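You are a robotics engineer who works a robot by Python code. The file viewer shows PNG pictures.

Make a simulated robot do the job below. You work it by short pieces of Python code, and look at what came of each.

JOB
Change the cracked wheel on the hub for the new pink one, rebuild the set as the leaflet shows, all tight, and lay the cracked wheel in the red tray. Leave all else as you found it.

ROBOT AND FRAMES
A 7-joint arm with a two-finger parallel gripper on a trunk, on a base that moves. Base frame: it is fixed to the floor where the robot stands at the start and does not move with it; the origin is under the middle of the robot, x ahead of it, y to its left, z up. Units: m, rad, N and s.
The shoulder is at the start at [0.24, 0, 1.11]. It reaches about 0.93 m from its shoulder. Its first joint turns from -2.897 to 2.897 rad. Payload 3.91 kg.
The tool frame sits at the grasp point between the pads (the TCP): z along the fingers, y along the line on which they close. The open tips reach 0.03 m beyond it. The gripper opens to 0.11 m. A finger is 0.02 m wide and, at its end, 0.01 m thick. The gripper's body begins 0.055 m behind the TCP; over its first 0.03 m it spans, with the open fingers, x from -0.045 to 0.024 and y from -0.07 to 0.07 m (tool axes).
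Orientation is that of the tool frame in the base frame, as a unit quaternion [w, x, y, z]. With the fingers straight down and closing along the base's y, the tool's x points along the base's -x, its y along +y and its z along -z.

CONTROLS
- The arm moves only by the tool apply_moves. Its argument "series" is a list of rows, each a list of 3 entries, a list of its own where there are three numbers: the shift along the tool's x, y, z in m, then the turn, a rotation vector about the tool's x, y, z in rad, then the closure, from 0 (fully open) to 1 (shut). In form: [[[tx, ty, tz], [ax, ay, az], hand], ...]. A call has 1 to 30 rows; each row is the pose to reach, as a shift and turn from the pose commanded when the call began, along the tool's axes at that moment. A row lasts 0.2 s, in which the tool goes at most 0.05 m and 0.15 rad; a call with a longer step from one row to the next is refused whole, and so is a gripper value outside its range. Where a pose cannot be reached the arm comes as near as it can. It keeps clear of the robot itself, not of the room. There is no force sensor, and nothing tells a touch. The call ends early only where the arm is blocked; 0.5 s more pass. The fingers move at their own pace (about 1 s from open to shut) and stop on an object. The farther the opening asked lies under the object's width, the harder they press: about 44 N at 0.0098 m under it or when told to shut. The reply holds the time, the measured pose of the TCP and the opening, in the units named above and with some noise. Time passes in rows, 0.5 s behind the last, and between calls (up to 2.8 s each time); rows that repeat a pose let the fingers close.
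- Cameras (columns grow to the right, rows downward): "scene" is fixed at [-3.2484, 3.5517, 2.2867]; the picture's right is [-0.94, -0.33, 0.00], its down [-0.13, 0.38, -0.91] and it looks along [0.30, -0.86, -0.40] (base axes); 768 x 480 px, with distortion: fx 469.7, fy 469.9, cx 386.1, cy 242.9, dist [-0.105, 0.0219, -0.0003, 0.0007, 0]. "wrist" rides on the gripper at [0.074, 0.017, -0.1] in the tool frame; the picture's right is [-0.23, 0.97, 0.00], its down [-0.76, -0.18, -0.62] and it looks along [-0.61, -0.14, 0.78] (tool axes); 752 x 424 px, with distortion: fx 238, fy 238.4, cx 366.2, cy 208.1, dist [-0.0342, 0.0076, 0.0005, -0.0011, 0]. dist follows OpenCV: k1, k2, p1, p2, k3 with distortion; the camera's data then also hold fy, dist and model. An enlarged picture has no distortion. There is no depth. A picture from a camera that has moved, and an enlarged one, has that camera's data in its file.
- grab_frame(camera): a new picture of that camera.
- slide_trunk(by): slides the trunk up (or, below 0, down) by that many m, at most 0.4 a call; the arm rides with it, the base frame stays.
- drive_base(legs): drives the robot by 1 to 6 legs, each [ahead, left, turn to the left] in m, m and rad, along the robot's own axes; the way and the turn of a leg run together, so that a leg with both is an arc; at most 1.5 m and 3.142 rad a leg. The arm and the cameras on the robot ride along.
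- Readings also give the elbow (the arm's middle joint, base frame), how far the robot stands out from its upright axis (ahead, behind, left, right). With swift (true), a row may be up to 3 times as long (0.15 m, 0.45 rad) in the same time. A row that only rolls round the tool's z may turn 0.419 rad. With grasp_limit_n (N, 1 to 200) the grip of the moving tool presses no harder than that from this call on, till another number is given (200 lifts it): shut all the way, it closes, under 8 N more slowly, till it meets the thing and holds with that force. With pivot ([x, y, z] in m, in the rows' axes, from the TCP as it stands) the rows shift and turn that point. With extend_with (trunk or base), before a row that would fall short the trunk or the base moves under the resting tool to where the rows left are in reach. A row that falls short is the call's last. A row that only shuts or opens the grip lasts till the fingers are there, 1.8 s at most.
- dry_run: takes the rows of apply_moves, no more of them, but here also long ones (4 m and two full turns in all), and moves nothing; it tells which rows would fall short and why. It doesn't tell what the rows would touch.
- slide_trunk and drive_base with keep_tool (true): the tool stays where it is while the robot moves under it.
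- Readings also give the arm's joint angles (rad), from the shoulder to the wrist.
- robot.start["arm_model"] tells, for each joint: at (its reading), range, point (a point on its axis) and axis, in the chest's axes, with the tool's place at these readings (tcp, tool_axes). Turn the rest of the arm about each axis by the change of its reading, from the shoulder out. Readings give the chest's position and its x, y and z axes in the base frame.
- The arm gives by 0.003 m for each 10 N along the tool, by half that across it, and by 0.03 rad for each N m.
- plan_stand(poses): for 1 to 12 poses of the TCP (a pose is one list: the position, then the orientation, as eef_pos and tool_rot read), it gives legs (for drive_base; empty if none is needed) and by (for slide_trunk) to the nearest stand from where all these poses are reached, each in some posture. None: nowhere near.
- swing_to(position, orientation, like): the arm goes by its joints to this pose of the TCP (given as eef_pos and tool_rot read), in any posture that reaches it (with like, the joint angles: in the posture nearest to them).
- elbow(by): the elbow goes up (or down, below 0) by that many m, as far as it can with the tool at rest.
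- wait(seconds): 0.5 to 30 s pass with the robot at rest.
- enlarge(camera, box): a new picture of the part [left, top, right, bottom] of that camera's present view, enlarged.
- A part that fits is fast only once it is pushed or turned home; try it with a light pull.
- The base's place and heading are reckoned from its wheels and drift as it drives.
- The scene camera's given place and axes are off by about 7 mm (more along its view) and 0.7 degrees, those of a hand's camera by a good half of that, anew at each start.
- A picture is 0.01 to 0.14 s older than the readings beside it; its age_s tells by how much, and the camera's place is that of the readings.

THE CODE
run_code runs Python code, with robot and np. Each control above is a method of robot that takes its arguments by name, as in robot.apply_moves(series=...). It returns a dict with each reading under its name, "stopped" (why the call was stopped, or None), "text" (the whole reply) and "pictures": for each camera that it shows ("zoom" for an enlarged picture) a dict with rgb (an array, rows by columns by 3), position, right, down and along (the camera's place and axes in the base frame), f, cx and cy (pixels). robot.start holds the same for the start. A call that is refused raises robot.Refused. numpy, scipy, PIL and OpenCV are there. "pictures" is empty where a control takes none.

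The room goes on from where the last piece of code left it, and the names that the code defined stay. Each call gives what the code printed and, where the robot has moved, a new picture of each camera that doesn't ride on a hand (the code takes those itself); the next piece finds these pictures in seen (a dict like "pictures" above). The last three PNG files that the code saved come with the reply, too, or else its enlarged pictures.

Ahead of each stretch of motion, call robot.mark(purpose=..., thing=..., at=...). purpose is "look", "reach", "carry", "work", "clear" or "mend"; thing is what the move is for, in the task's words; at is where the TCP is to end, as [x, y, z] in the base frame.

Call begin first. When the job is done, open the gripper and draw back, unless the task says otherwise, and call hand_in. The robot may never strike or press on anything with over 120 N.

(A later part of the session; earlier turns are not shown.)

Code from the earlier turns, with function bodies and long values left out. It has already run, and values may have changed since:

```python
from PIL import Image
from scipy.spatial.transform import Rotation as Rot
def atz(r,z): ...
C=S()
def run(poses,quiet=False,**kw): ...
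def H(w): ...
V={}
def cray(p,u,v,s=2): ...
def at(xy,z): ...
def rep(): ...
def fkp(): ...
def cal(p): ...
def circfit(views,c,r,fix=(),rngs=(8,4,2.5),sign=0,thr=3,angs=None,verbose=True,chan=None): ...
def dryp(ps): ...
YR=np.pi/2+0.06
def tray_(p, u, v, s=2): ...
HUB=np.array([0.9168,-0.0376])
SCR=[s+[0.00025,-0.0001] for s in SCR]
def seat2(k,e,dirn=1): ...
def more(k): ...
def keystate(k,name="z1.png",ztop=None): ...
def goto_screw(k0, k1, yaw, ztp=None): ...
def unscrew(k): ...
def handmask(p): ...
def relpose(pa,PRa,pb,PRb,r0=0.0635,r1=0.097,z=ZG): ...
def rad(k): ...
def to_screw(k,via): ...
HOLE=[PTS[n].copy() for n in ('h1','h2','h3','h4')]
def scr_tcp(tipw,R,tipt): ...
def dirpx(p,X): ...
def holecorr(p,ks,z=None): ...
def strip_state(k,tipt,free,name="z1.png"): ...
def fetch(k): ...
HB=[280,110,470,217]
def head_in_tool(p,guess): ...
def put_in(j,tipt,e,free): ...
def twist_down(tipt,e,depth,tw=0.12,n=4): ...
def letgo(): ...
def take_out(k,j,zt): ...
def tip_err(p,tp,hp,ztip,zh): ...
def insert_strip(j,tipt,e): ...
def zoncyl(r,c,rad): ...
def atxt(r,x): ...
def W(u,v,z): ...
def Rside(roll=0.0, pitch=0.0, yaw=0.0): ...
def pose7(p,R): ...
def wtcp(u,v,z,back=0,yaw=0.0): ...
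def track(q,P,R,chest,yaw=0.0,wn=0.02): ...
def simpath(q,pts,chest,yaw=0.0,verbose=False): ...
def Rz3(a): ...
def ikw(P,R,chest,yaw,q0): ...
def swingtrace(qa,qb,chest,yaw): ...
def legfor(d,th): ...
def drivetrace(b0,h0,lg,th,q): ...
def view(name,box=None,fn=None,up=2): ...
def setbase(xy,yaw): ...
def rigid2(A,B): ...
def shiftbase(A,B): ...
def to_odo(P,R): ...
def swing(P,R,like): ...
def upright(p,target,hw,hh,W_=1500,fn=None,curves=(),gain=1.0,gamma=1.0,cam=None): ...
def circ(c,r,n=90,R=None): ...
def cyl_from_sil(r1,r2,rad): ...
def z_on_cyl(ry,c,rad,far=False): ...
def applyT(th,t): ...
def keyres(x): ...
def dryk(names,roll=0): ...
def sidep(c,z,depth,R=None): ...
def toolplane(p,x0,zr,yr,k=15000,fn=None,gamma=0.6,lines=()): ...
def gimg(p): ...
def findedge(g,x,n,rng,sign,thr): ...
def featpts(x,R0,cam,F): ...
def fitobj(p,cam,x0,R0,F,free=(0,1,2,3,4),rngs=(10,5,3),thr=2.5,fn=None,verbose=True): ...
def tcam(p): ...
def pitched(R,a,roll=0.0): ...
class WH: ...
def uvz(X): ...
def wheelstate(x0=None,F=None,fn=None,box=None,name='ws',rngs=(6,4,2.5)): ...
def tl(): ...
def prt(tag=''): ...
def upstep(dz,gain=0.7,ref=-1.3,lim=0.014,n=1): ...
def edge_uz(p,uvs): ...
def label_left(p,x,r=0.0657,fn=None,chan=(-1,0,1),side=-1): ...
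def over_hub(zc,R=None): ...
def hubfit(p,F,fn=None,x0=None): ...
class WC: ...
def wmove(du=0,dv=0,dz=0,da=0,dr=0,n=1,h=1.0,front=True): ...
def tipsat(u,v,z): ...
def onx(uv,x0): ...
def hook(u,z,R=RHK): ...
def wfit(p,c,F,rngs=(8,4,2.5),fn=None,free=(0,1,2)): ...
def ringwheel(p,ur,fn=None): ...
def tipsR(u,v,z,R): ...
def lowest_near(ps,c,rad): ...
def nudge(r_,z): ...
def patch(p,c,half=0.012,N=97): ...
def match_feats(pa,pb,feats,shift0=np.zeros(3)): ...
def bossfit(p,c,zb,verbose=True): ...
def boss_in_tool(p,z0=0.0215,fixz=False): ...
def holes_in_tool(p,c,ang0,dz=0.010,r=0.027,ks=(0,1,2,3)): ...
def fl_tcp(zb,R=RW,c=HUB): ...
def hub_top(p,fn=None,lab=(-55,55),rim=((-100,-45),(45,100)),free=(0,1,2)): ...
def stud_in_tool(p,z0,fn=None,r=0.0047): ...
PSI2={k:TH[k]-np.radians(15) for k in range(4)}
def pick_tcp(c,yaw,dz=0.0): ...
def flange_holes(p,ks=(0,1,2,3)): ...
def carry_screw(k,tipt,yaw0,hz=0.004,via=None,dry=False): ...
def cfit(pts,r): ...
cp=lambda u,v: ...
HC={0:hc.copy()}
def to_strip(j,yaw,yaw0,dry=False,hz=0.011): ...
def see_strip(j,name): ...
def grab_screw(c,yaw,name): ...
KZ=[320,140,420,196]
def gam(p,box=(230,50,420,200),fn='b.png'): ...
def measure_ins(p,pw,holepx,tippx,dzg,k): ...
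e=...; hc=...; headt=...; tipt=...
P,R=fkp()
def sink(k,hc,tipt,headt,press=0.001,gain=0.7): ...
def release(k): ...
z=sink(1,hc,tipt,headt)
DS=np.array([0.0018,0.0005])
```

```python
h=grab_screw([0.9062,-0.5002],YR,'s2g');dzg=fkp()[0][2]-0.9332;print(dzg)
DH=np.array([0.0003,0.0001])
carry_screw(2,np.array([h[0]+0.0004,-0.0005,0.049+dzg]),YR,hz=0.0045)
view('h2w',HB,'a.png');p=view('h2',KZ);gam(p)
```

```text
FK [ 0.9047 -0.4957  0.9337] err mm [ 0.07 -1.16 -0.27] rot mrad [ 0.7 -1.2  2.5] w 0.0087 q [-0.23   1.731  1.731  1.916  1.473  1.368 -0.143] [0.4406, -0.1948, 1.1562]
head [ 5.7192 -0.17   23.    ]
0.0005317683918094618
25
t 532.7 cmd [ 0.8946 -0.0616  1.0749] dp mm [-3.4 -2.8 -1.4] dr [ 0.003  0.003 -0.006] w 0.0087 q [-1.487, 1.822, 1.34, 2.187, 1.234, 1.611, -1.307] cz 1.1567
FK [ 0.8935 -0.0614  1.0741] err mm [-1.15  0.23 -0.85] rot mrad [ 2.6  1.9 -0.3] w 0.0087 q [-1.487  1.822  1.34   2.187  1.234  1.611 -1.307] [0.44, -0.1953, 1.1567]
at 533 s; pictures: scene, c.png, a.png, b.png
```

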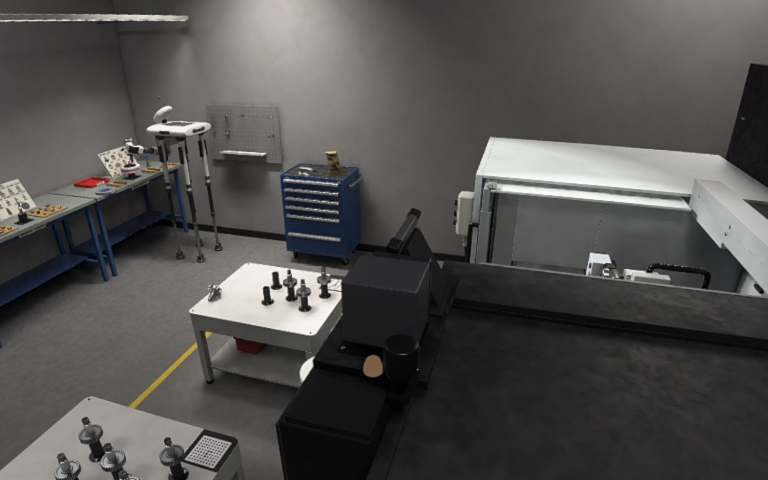

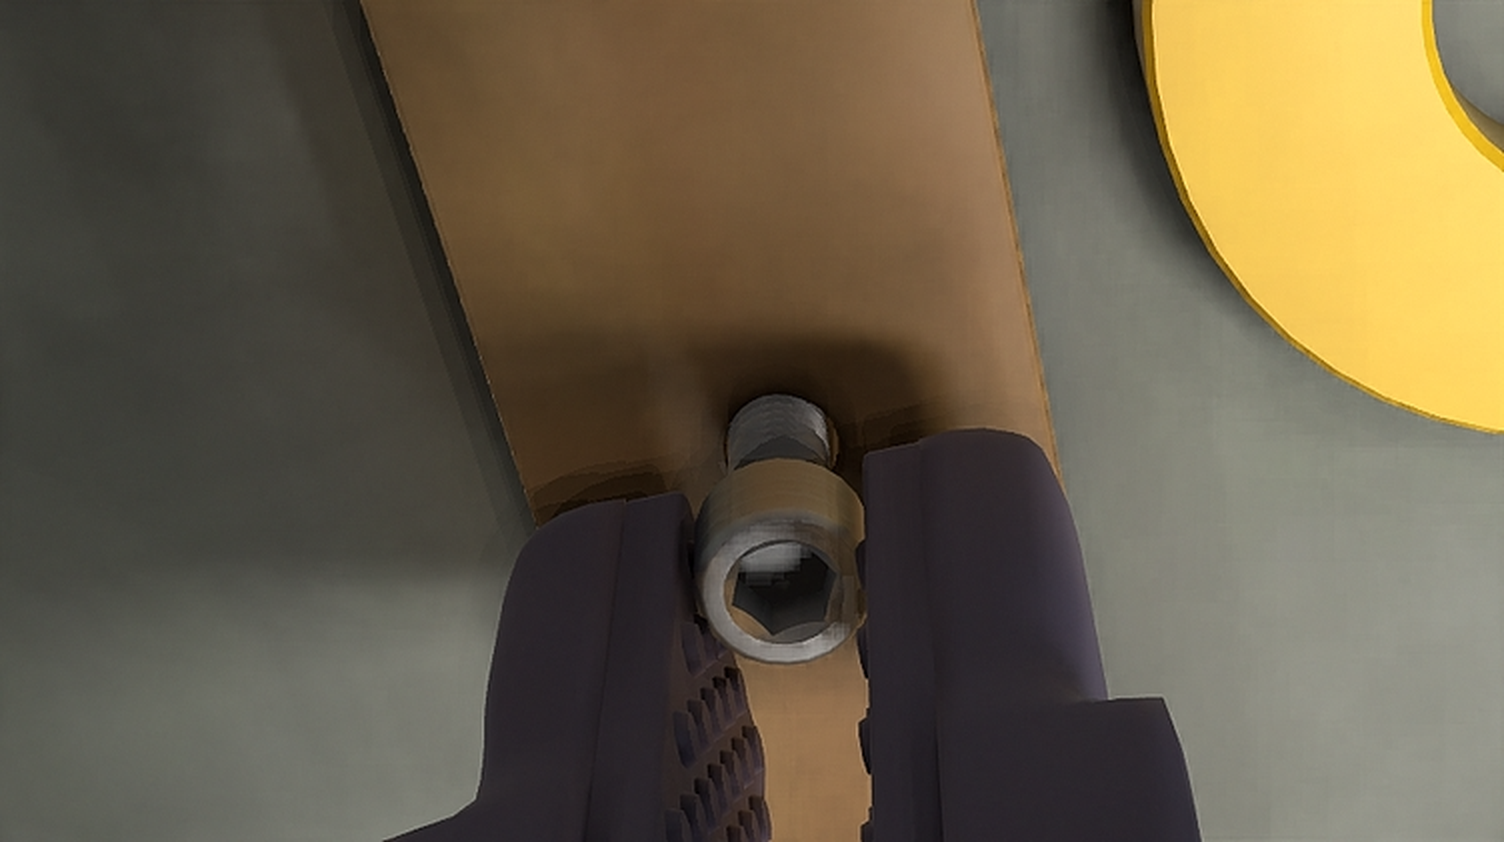

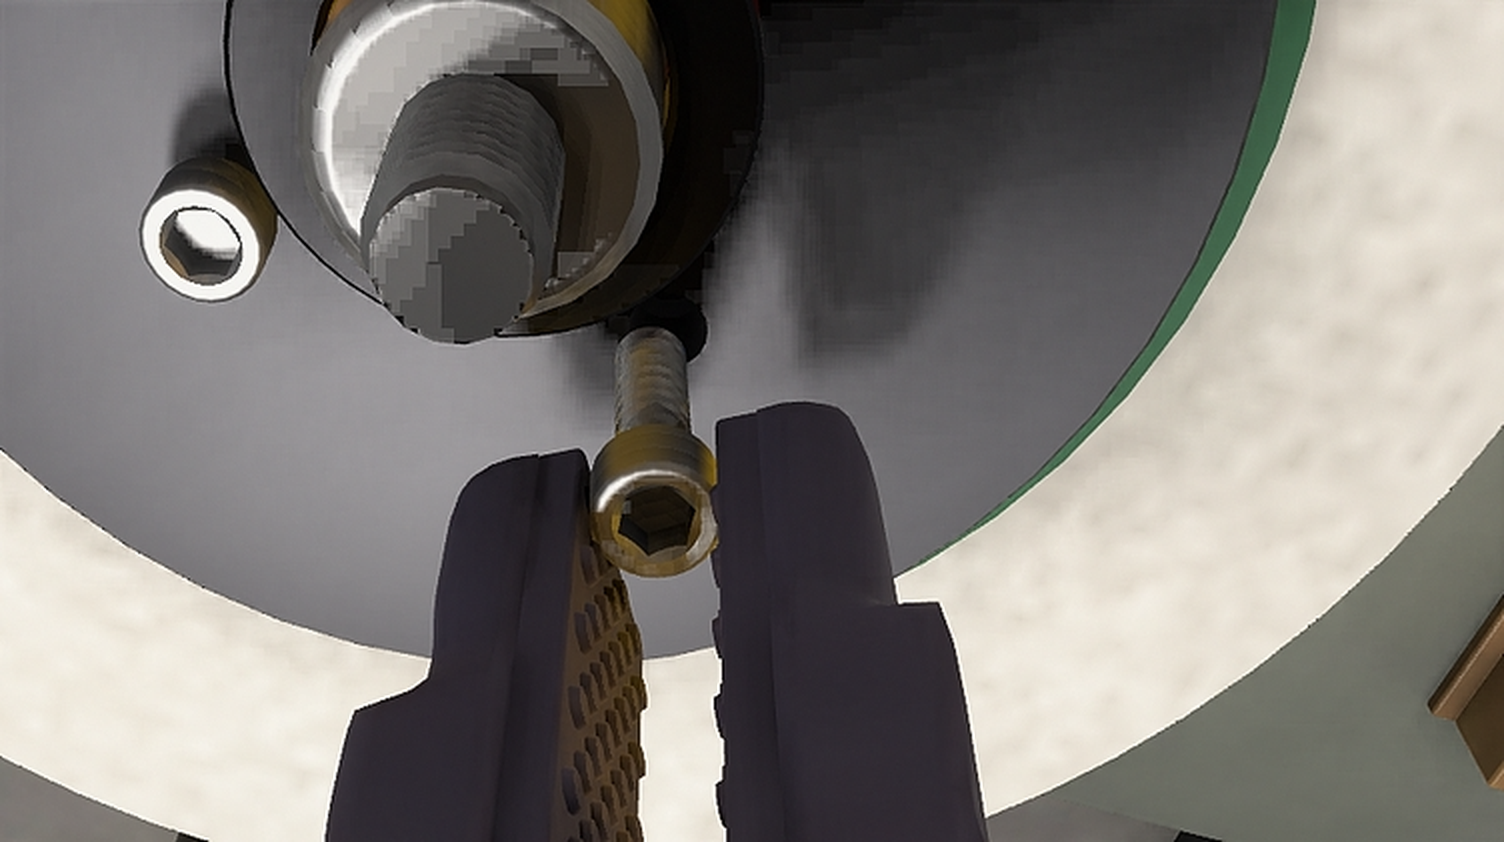

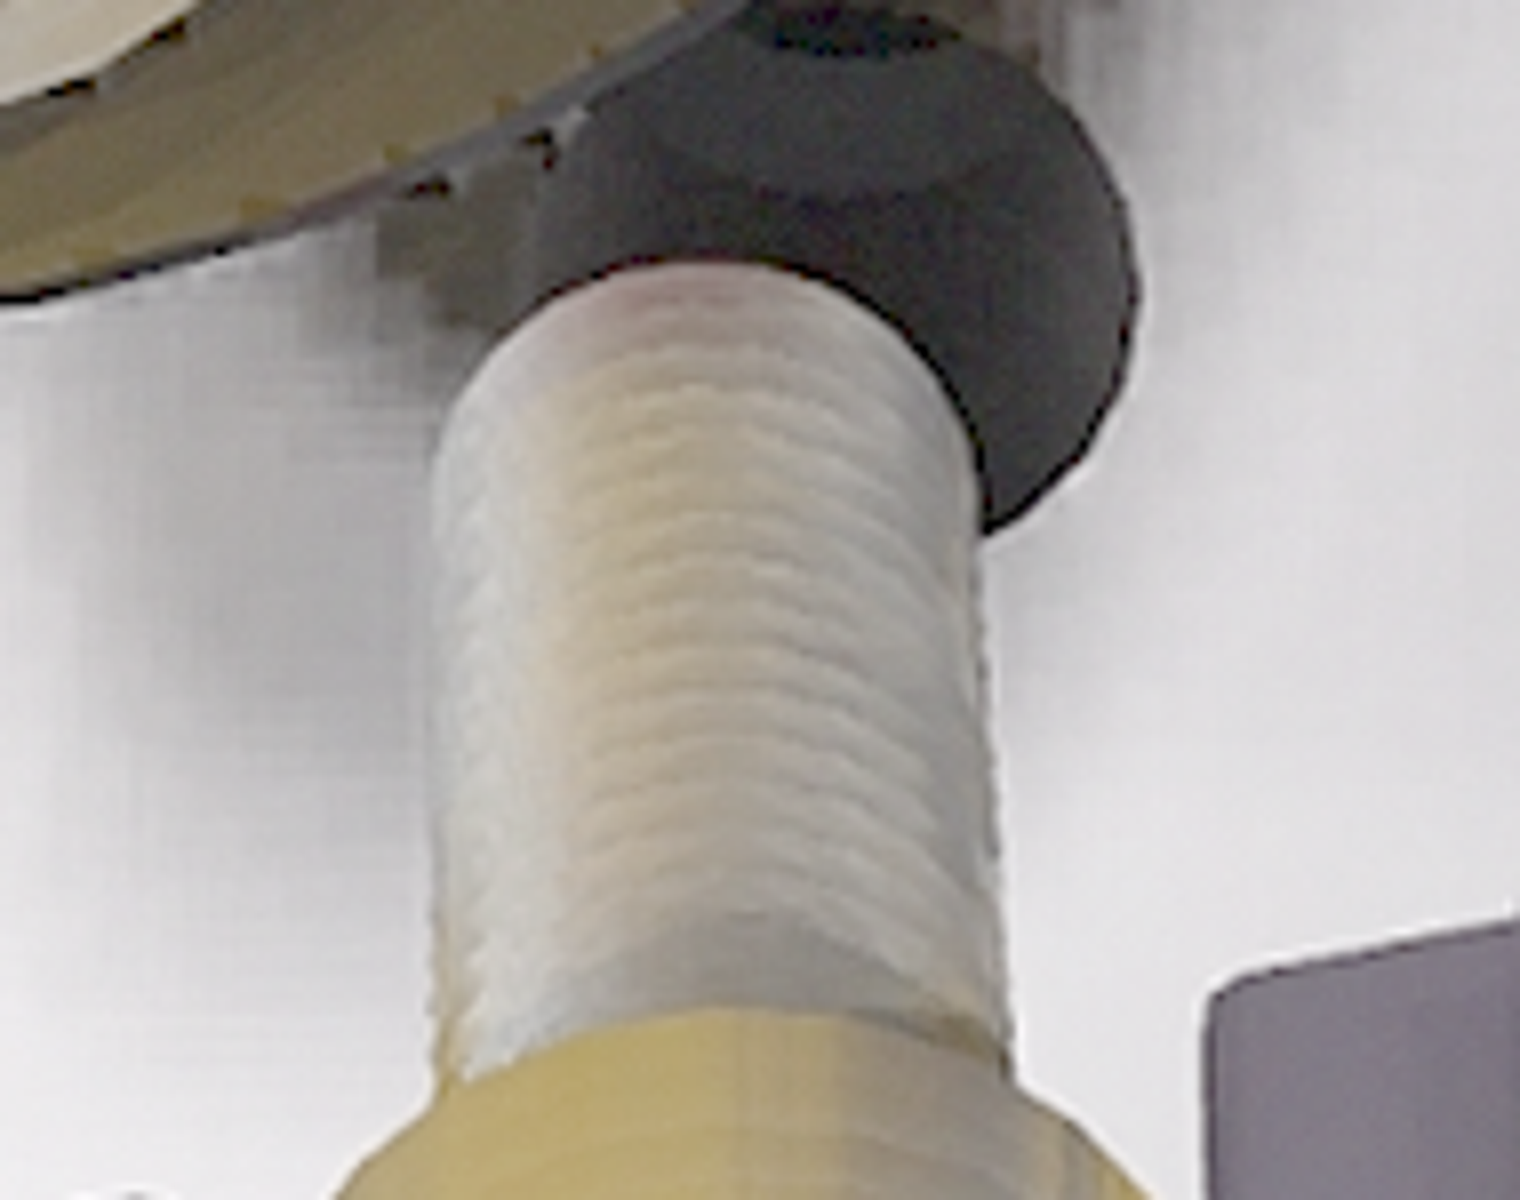

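```python
hc,tipt,headt,e=measure_ins(V['h2'],V['h2w'],[(535,235),(585,120),(760,10),(860,5),(950,22),(1040,80),(1115,180),(1142,290),(1120,390),(1075,470),(995,535)],
  [(440,440),(475,365),(545,302),(620,270),(700,260),(790,270),(875,315),(940,385),(975,470)],dzg,2)
HC[2]=hc.copy()
assert np.linalg.norm(e[:2])<0.002 and np.linalg.norm(hc[:2]-SCR[2])<0.001
robot.mark(purpose="carry",thing="flange screw",at=(C.p-e-[0,0,0.0165]).tolist())
twist_down(tipt,e,0.003,tw=0.08);rep()
p=view('h2b',KZ,'a.png');P,R=fkp();print(P+R@tipt-hc)
```

```text
hole [ 0.8992 -0.0581  1.0209] 0.024 tip [ 6.23 -0.88 49.53] 0.014 head [ 5.54 -0.21 23.33] e [-1.1   1.07  3.65]
FK [ 0.8953 -0.0623  1.067 ] err mm [-0.38  0.33 -1.27] rot mrad [0.8 0.6 1.8] w 0.0087 q [-1.482  1.817  1.358  2.19   1.248  1.597 -1.312] [0.44, -0.1952, 1.1567]
[ 0.0008  0.     -0.0034]
at 534 s; pictures: scene, a.png
```

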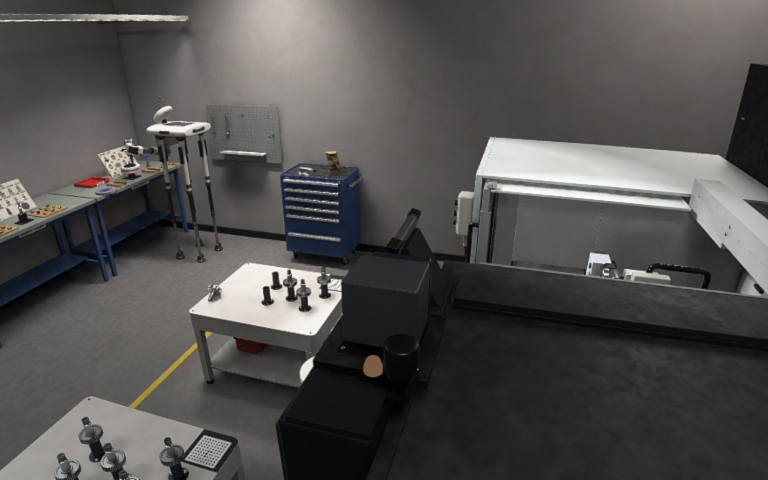

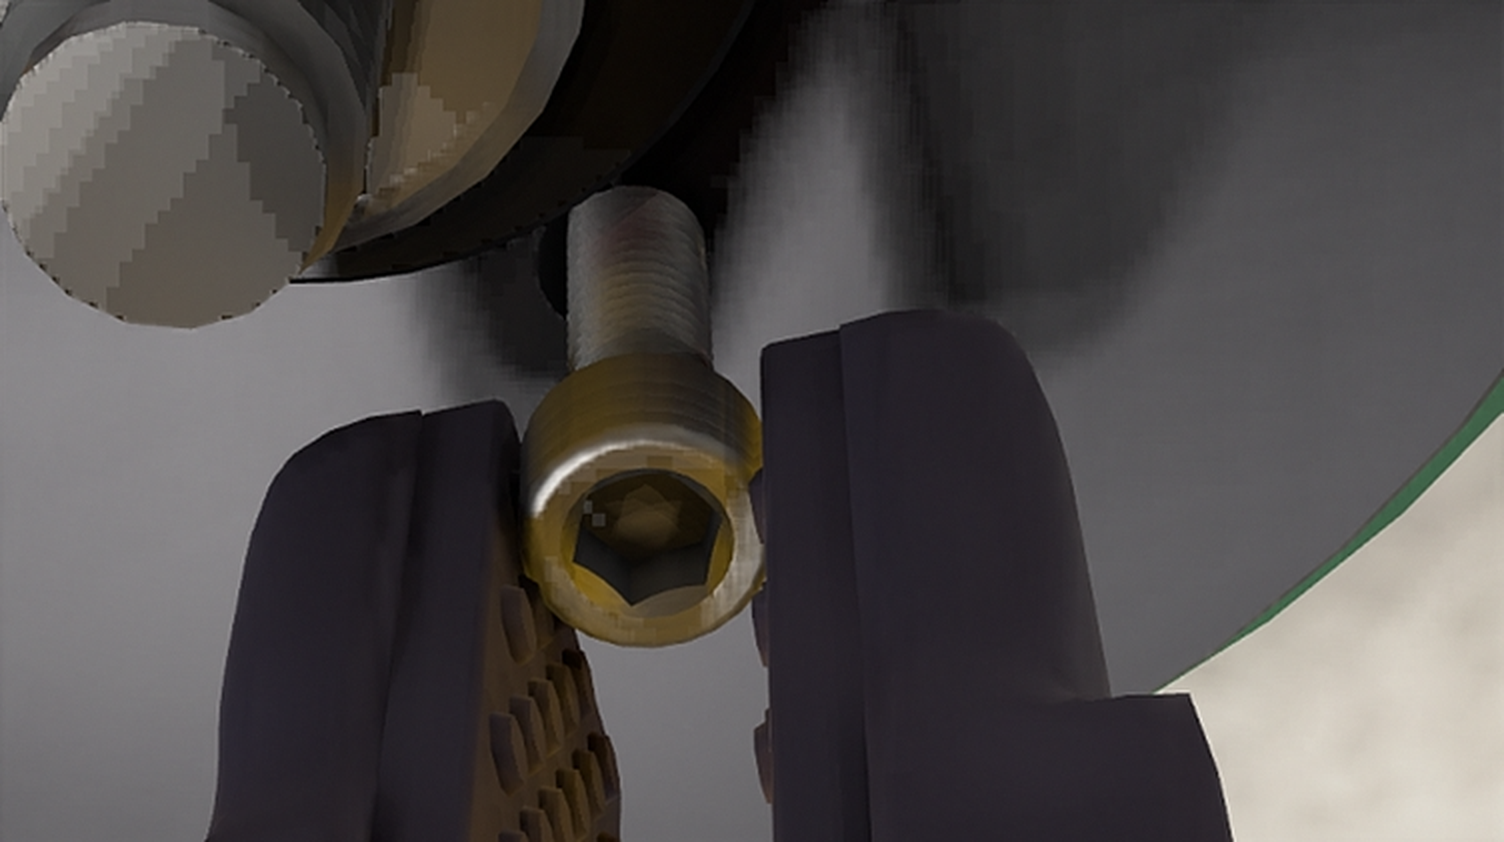

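```python
z=sink(2,hc,tipt,headt,press=0.0008);view('h2c',KZ,'a.png')
if z<1.0310: release(2)
P,R=pick_tcp(HOLE[3][:2]+DS,4.55,0.0)
for y in (4.4,4.55,4.7): to_=pick_tcp(HOLE[3][:2]+DS,y,0.0);dryp([(at(C.p,1.11),C.R,C.h),(at(to_[0],1.0),to_[1],C.h),(to_[0],to_[1],C.h)])
```

```text
FK [ 0.8946 -0.0607  1.0539] err mm [-0.55  0.48 -0.51] rot mrad [ 1.3 -0.2  1.5] w 0.0087 q [-1.491  1.791  1.384  2.194  1.262  1.578 -1.3  ] [0.4399, -0.1952, 1.1567]
head top [ 0.899  -0.0581  1.0305]
FK [ 0.8946 -0.0607  1.0539] err mm [-0.55  0.48 -0.51] rot mrad [ 1.3 -0.2  1.5] w 0.0167 q [-1.491  1.791  1.384  2.194  1.262  1.578 -1.3  ] [0.44, -0.1953, 1.1567]
circle [ 0.8996 -0.0572  1.0305  0.0033] n 116 inl 116 med 0.06
[ 0.8989 -0.0574  1.0292]
every row is in reach
every row is in reach
would fall short: row 2, 3 (row 2: joint 2, 7 at its end (1 is at the shoulder); short by 0.009 m and 0.017 rad; another posture of the arm reaches the last pose; with extend_with the robot looks for a place from which the rows are in reach)
at 536 s; pictures: scene, a.png, b.png
```

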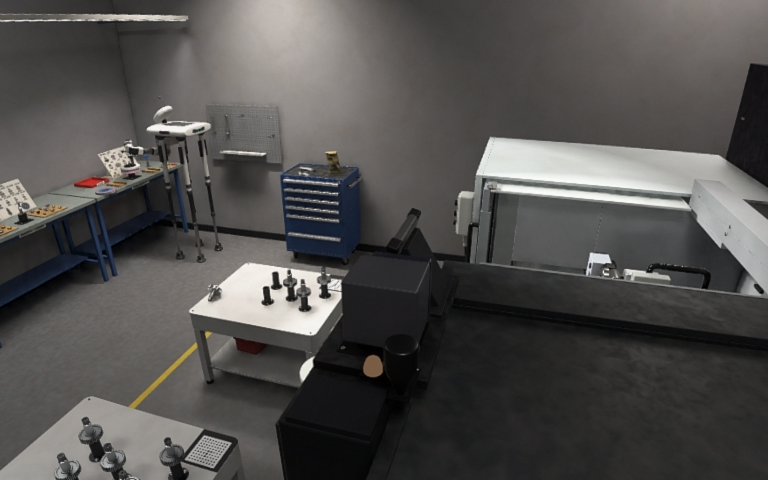

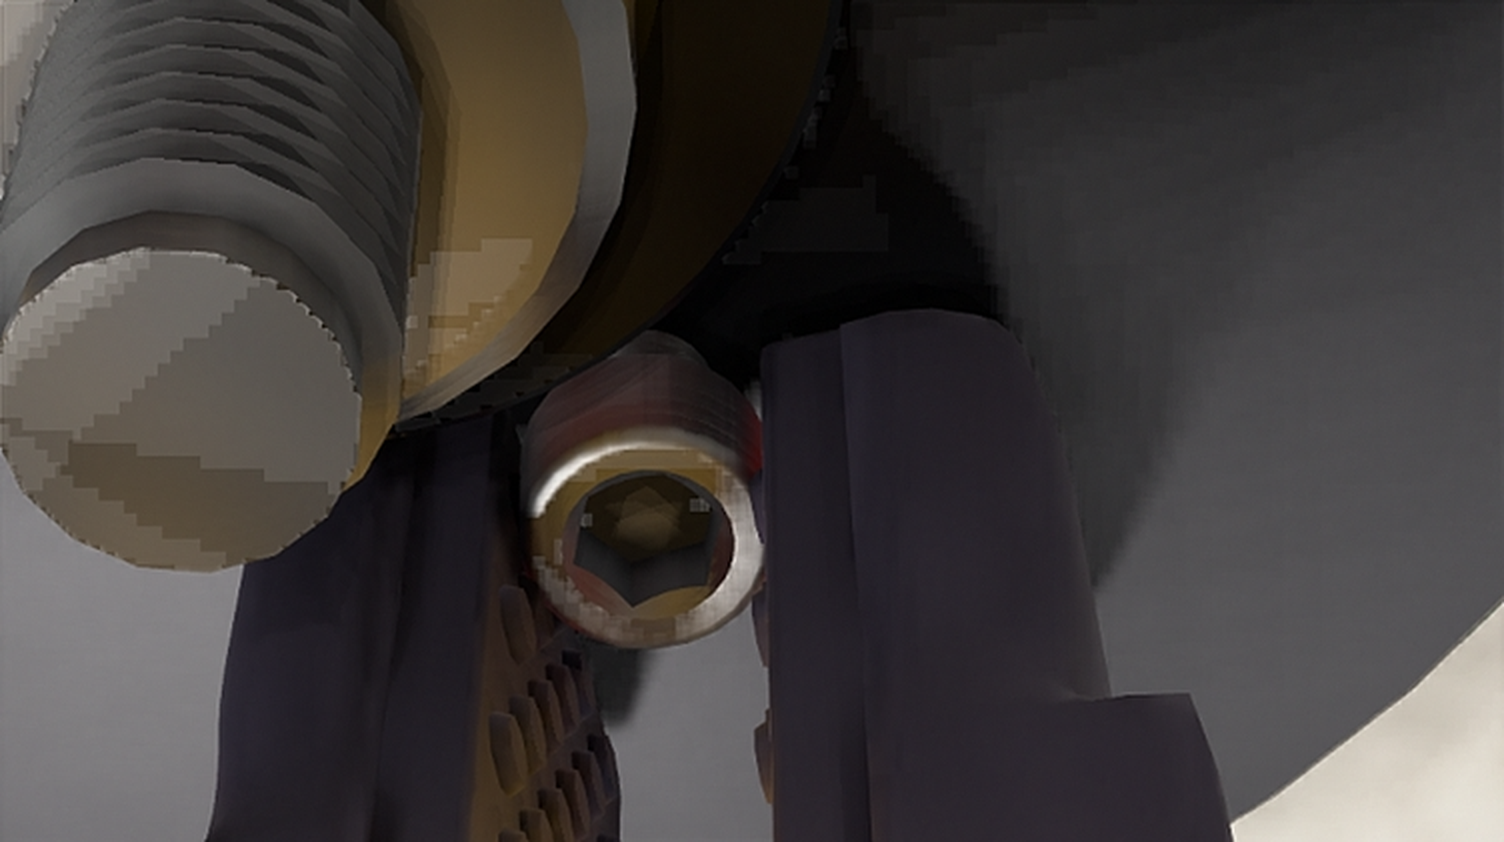

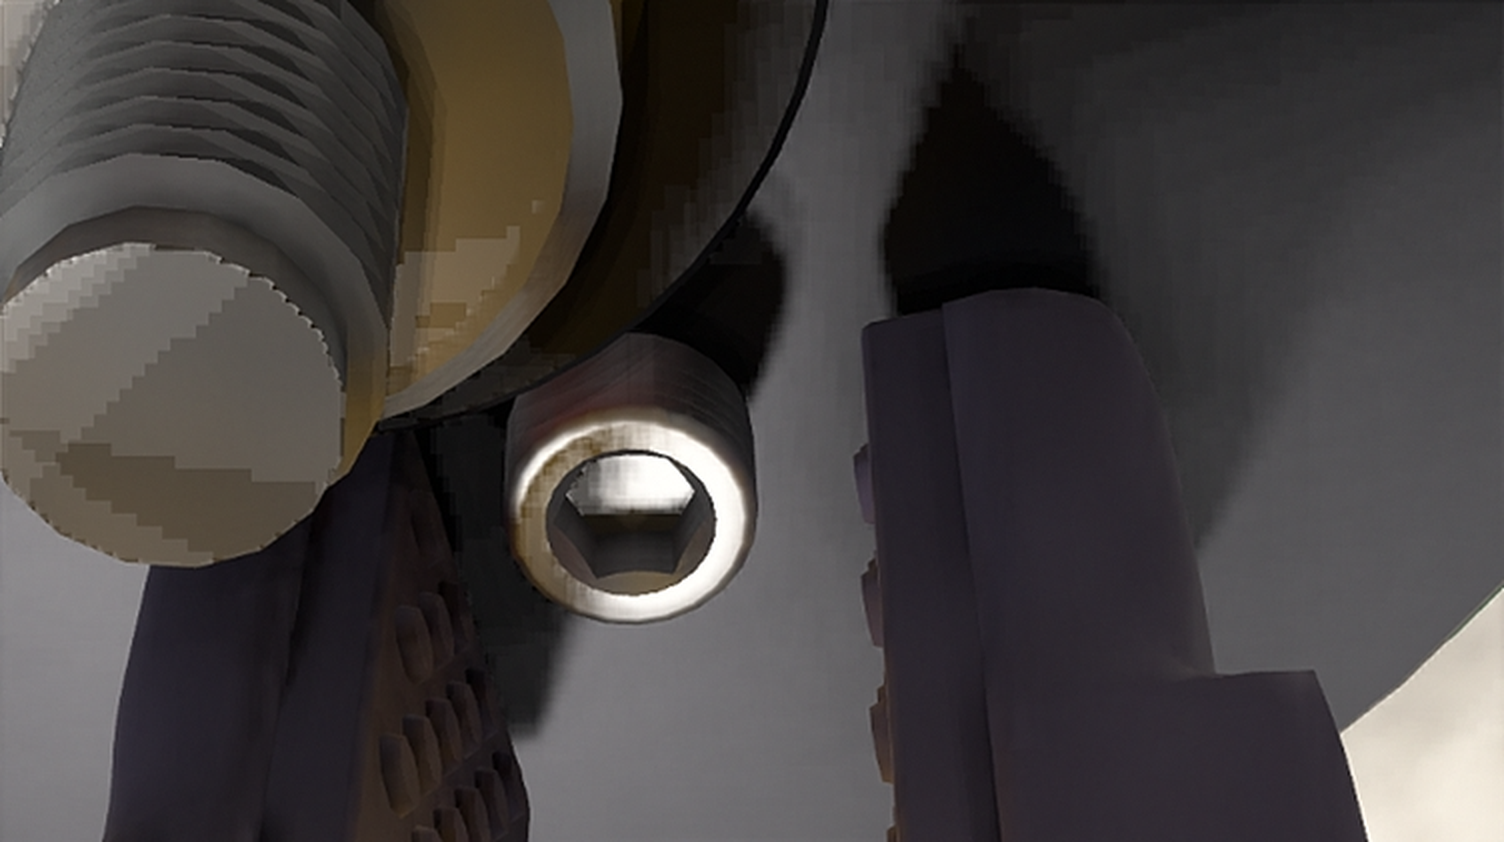

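```python
Y4=4.45
to_strip(3,Y4,PSI2[2])
x=see_strip(3,'s3')
```

```text
17
t 540.2 cmd [ 0.9024 -0.4695  0.9445] dp mm [-3.5 -3.5 -1. ] dr [ 0.006  0.002 -0.001] w 0.0189 q [-0.295, 1.82, 1.759, 1.977, 1.407, 1.306, -2.937] cz 1.1559
FK [ 0.9035 -0.469   0.9437] err mm [ 1.05  0.58 -0.76] rot mrad [2.6 2.3 4.5] w 0.0189 q [-0.295  1.82   1.759  1.977  1.407  1.306 -2.937] [0.4412, -0.1951, 1.1559]
circle [ 0.9037 -0.4644  0.9105  0.0033] n 33 inl 33 med 0.051
hole est [ 0.9036 -0.4642]
at 540 s; pictures: scene, a.png
```

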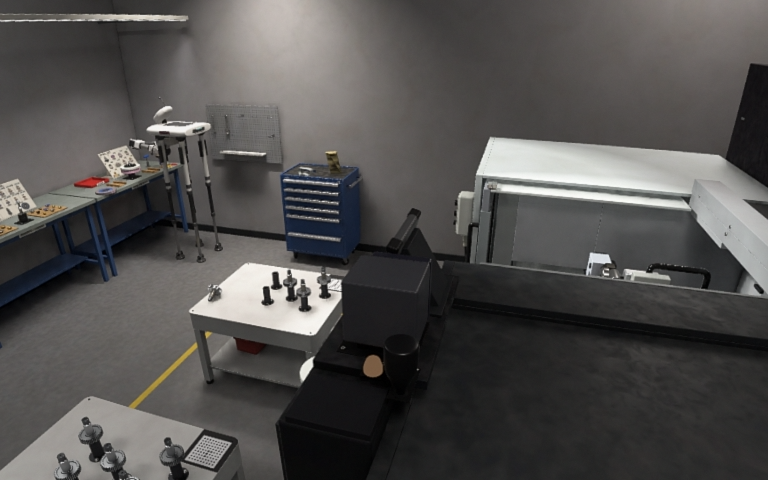

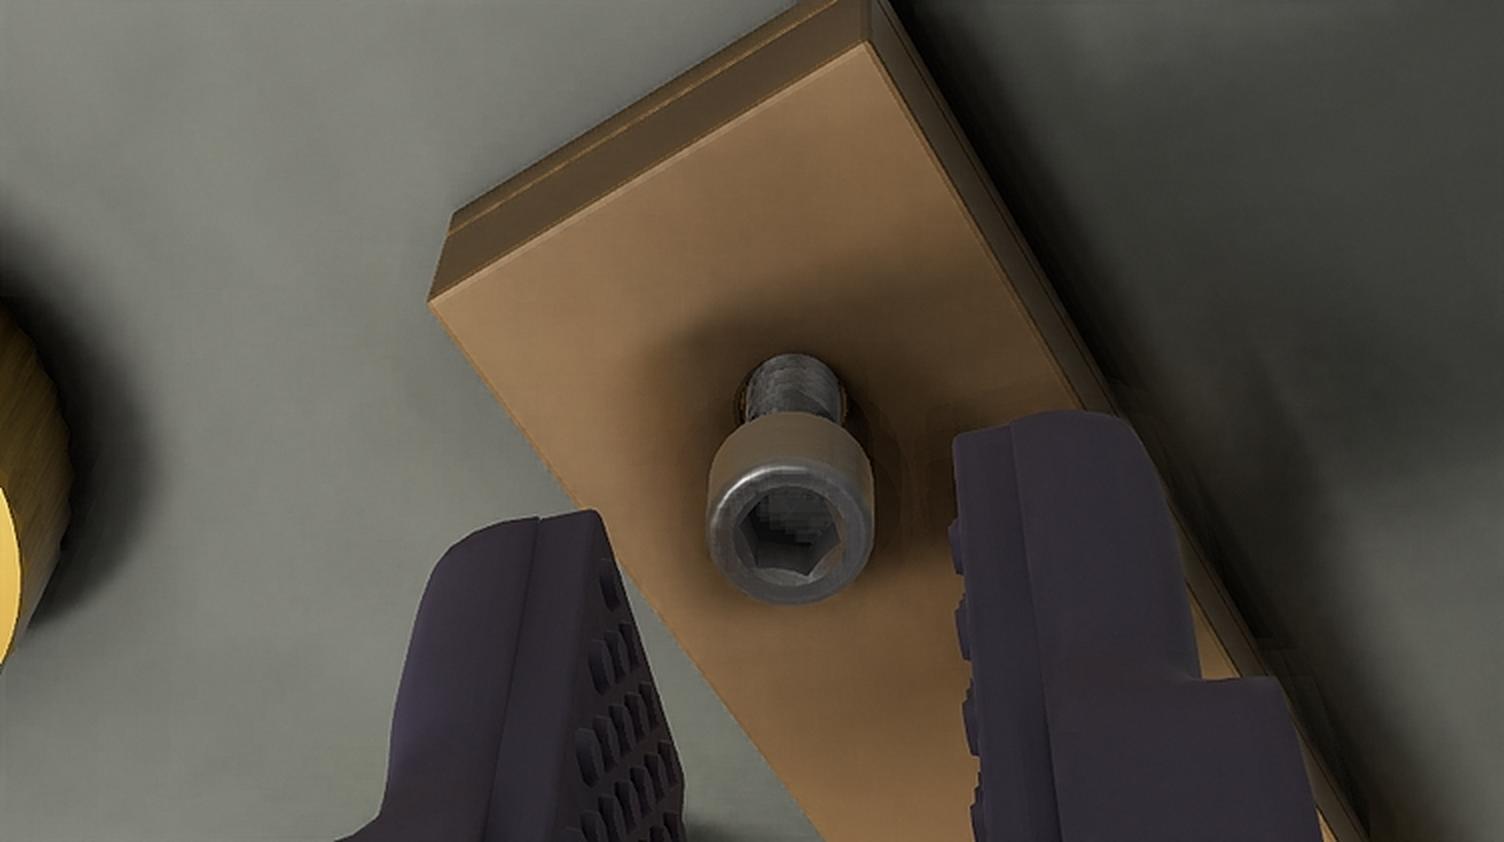

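```python
print(atz(cray(V['s3'],793,403),0.893))
h=grab_screw([0.9037,-0.4644],Y4,'s3g');dzg=fkp()[0][2]-0.9332;print(dzg)
carry_screw(3,np.array([h[0]+0.0004,-0.0005,0.049+dzg]),Y4,hz=0.0045,dry=True)
```

```text
[ 0.9036 -0.4657  0.893 ]
FK [ 0.9015 -0.4696  0.934 ] err mm [-0.24  0.4   0.02] rot mrad [2.8 0.9 2.2] w 0.0084 q [-0.288  1.81   1.778  1.981  1.426  1.292 -2.946] [0.4412, -0.1951, 1.1559]
head [ 5.3048 -0.4479 23.    ]
0.0008247936489584884
every row is in reach
[ 0.9027 -0.4644  0.8892] -1.83
[ 0.9027 -0.4644  0.8982] -1.83
[ 0.9027 -0.4644  0.9054] -1.83
[ 0.903  -0.4602  0.9218] -1.82
[ 0.9042 -0.4394  0.9439] -1.77
[ 0.9065 -0.402   0.9644] -1.69
[ 0.9089 -0.3604  0.9846] -1.59
[ 0.9114 -0.319   1.0047] -1.49
[ 0.9139 -0.2776  1.0249] -1.39
[ 0.9164 -0.2362  1.045 ] -1.3
[ 0.9195 -0.1968  1.0591] -1.21
[ 0.9235 -0.16    1.0652] -1.15
[ 0.9282 -0.1252  1.0652] -1.09
[ 0.9329 -0.0903  1.0652] -1.04
[ 0.9361 -0.066   1.061 ] -1.0
[ 0.9376 -0.0555  1.0513] -0.99
[ 0.9376 -0.0555  1.0398] -0.99
[ 0.9376 -0.0555  1.0314] -0.99
[ 0.9376 -0.0555  1.0272] -0.99
[ 0.9376 -0.0555  1.0254] -0.99
at 542 s; pictures: scene, c.png
```

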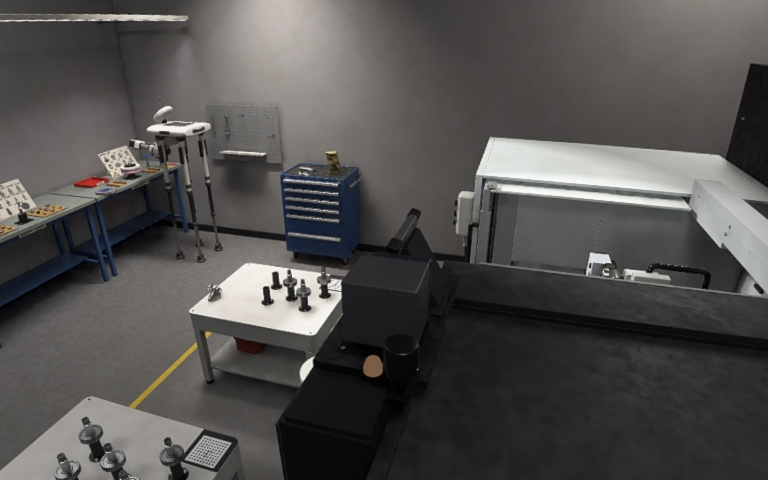

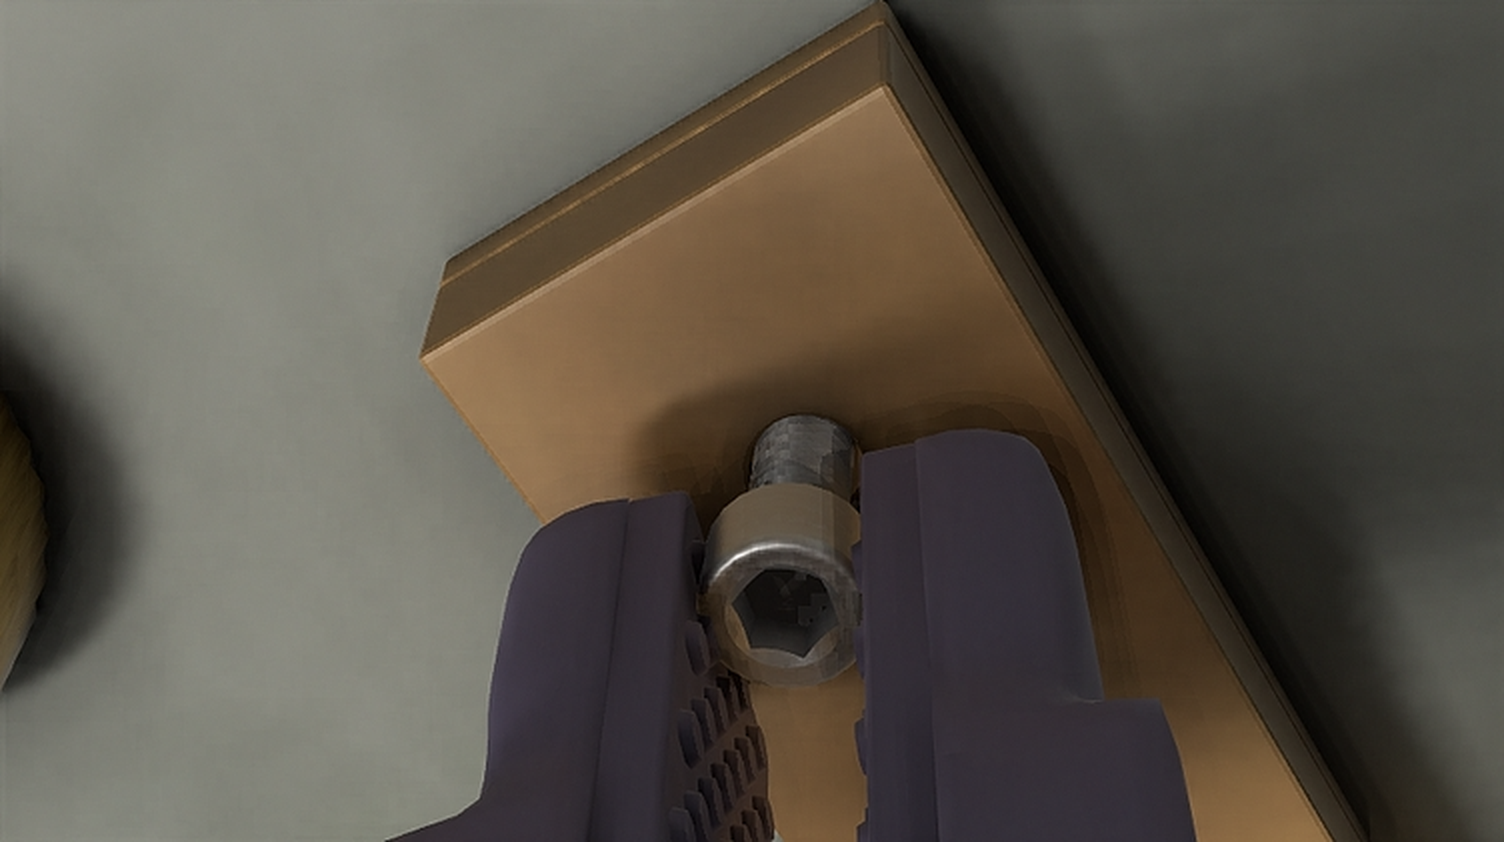

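```python
print(atz(tray_(V['s3g'],783,620),0.0236))
carry_screw(3,np.array([0.0042,-0.0002,0.049+dzg]),Y4,hz=0.0045)
view('h3w',HB,'a.png');p=view('h3',KZ);gam(p)
```

```text
[ 0.0037 -0.0007  0.0236]
20
t 545.9 cmd [ 0.94   -0.0589  1.0752] dp mm [-3.  -4.5 -1.6] dr [ 0.001  0.002 -0.005] w 0.0084 q [-1.382, 1.847, 1.403, 2.046, 1.246, 1.592, -2.833] cz 1.1567
FK [ 0.9383 -0.0589  1.0732] err mm [-1.7   0.04 -1.99] rot mrad [-0.6  4.5  0.1] w 0.0084 q [-1.382  1.847  1.403  2.046  1.246  1.592 -2.833] [0.4407, -0.195, 1.1567]
at 546 s; pictures: scene, a.png, b.png
```

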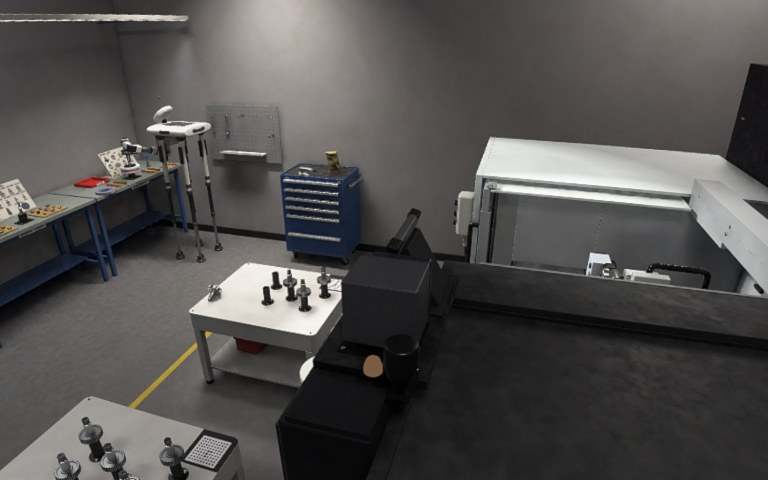

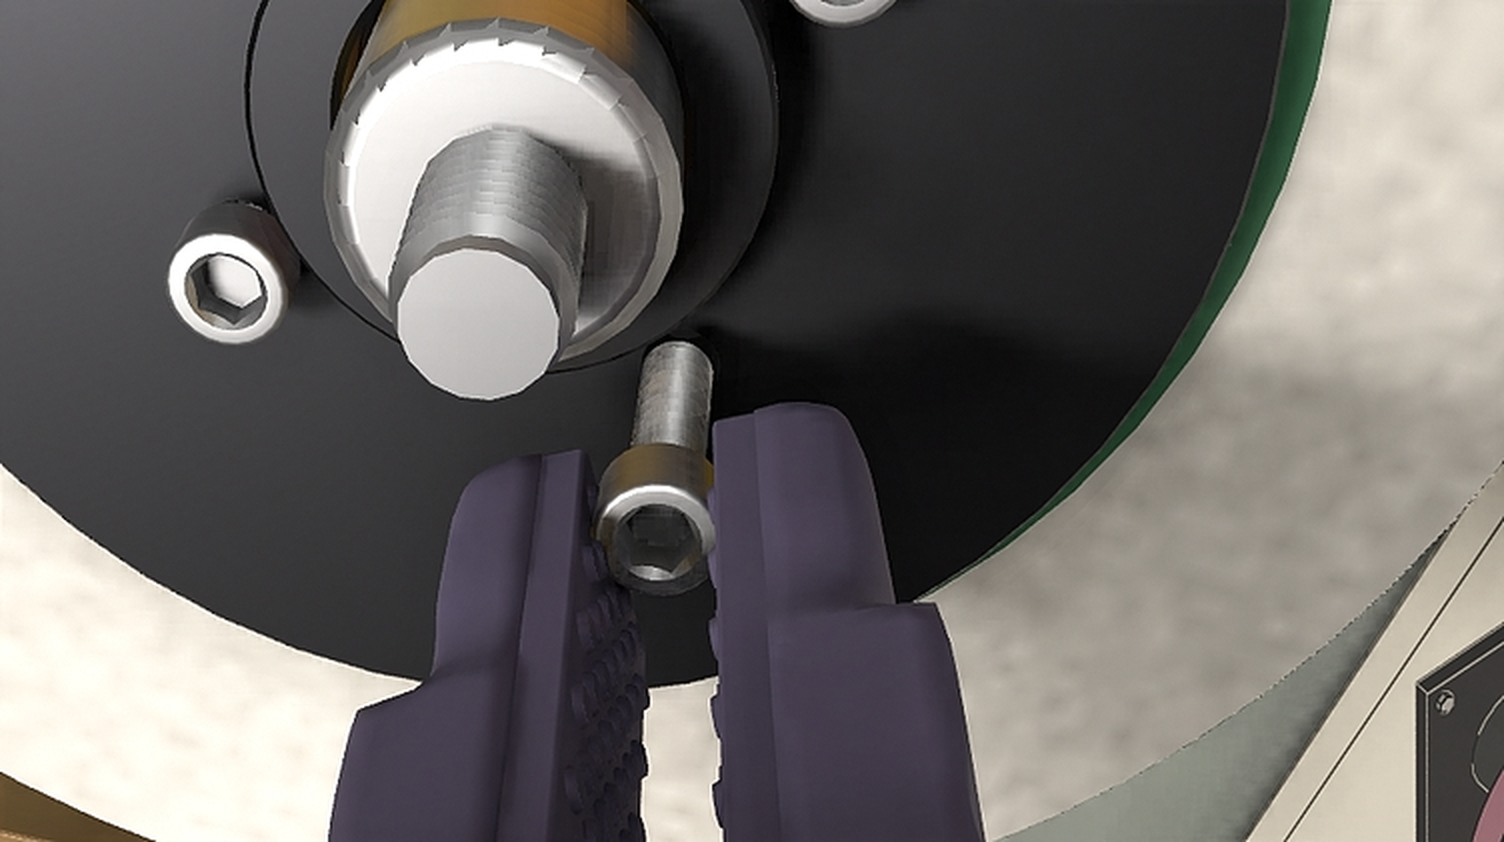

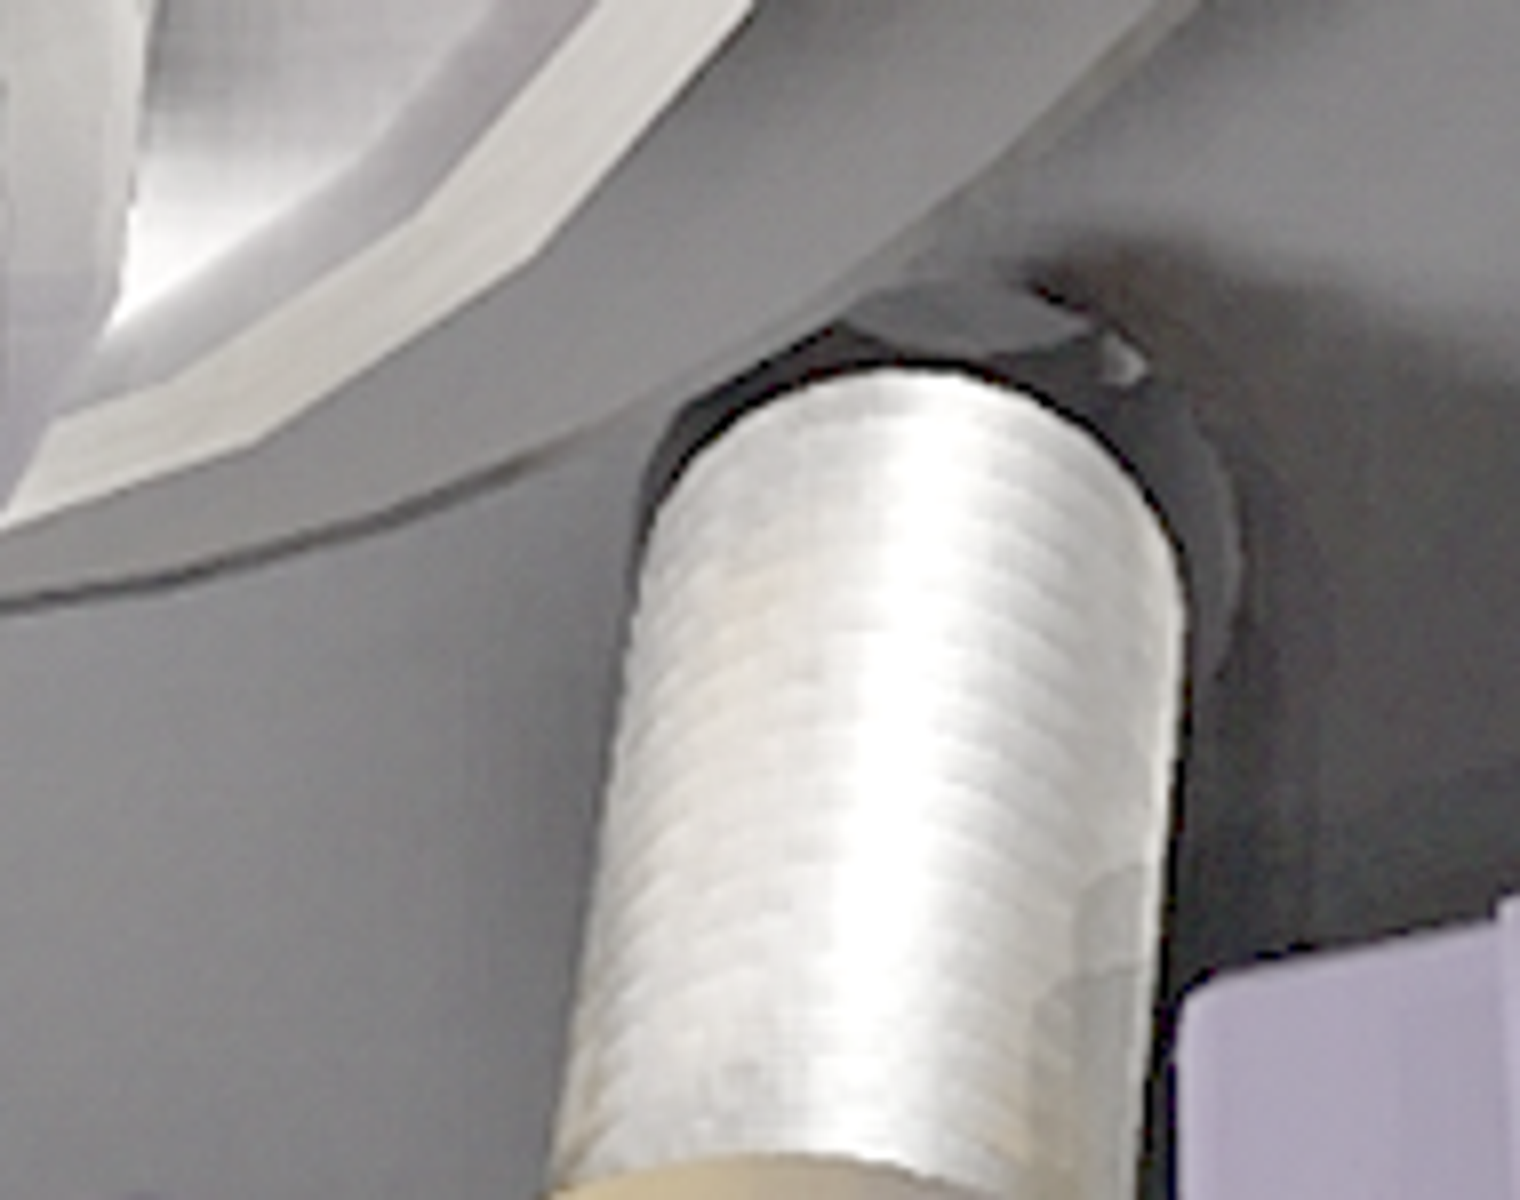

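```python
hc,tipt,headt,e=measure_ins(V['h3'],V['h3w'],[(635,520),(650,455),(685,400),(880,288),(960,278),(1040,295),(1140,355),(1200,430),(1235,520),(1238,590),(1220,670)],
  [(650,530),(690,460),(760,405),(835,375),(910,368),(1000,385),(1080,430),(1140,495),(1178,580)],dzg,3)
p=V['h3'];Image.fromarray(p['rgb']).resize((1504,842),Image.LANCZOS).save('a.png')
c=cal(V['h3w'])
x=circfit([c],at(SCR[2],1.0305),0.0033,fix='zr',rngs=(14,5,2),sign=1,thr=15);print(np.linalg.norm(x[:2]-hc[:2]))
print(circfit([c],at(HUB,1.0636),0.0053,fix='zr',rngs=(14,5,2)))
```

```text
hole [ 0.9371 -0.0554  1.0209] 0.032 tip [ 4.35  0.93 49.82] 0.021 head [ 4.92 -0.52 23.62] e [-0.56  0.61  2.52]
circle [ 0.8998 -0.0577  1.0305  0.0033] n 120 inl 120 med 0.059
0.037327858584173465
circle [ 0.9174 -0.0371  1.0636  0.0053] n 64 inl 64 med 0.057
[ 0.9175 -0.0371  1.0636  0.0053]
at 546 s; pictures: a.png
```

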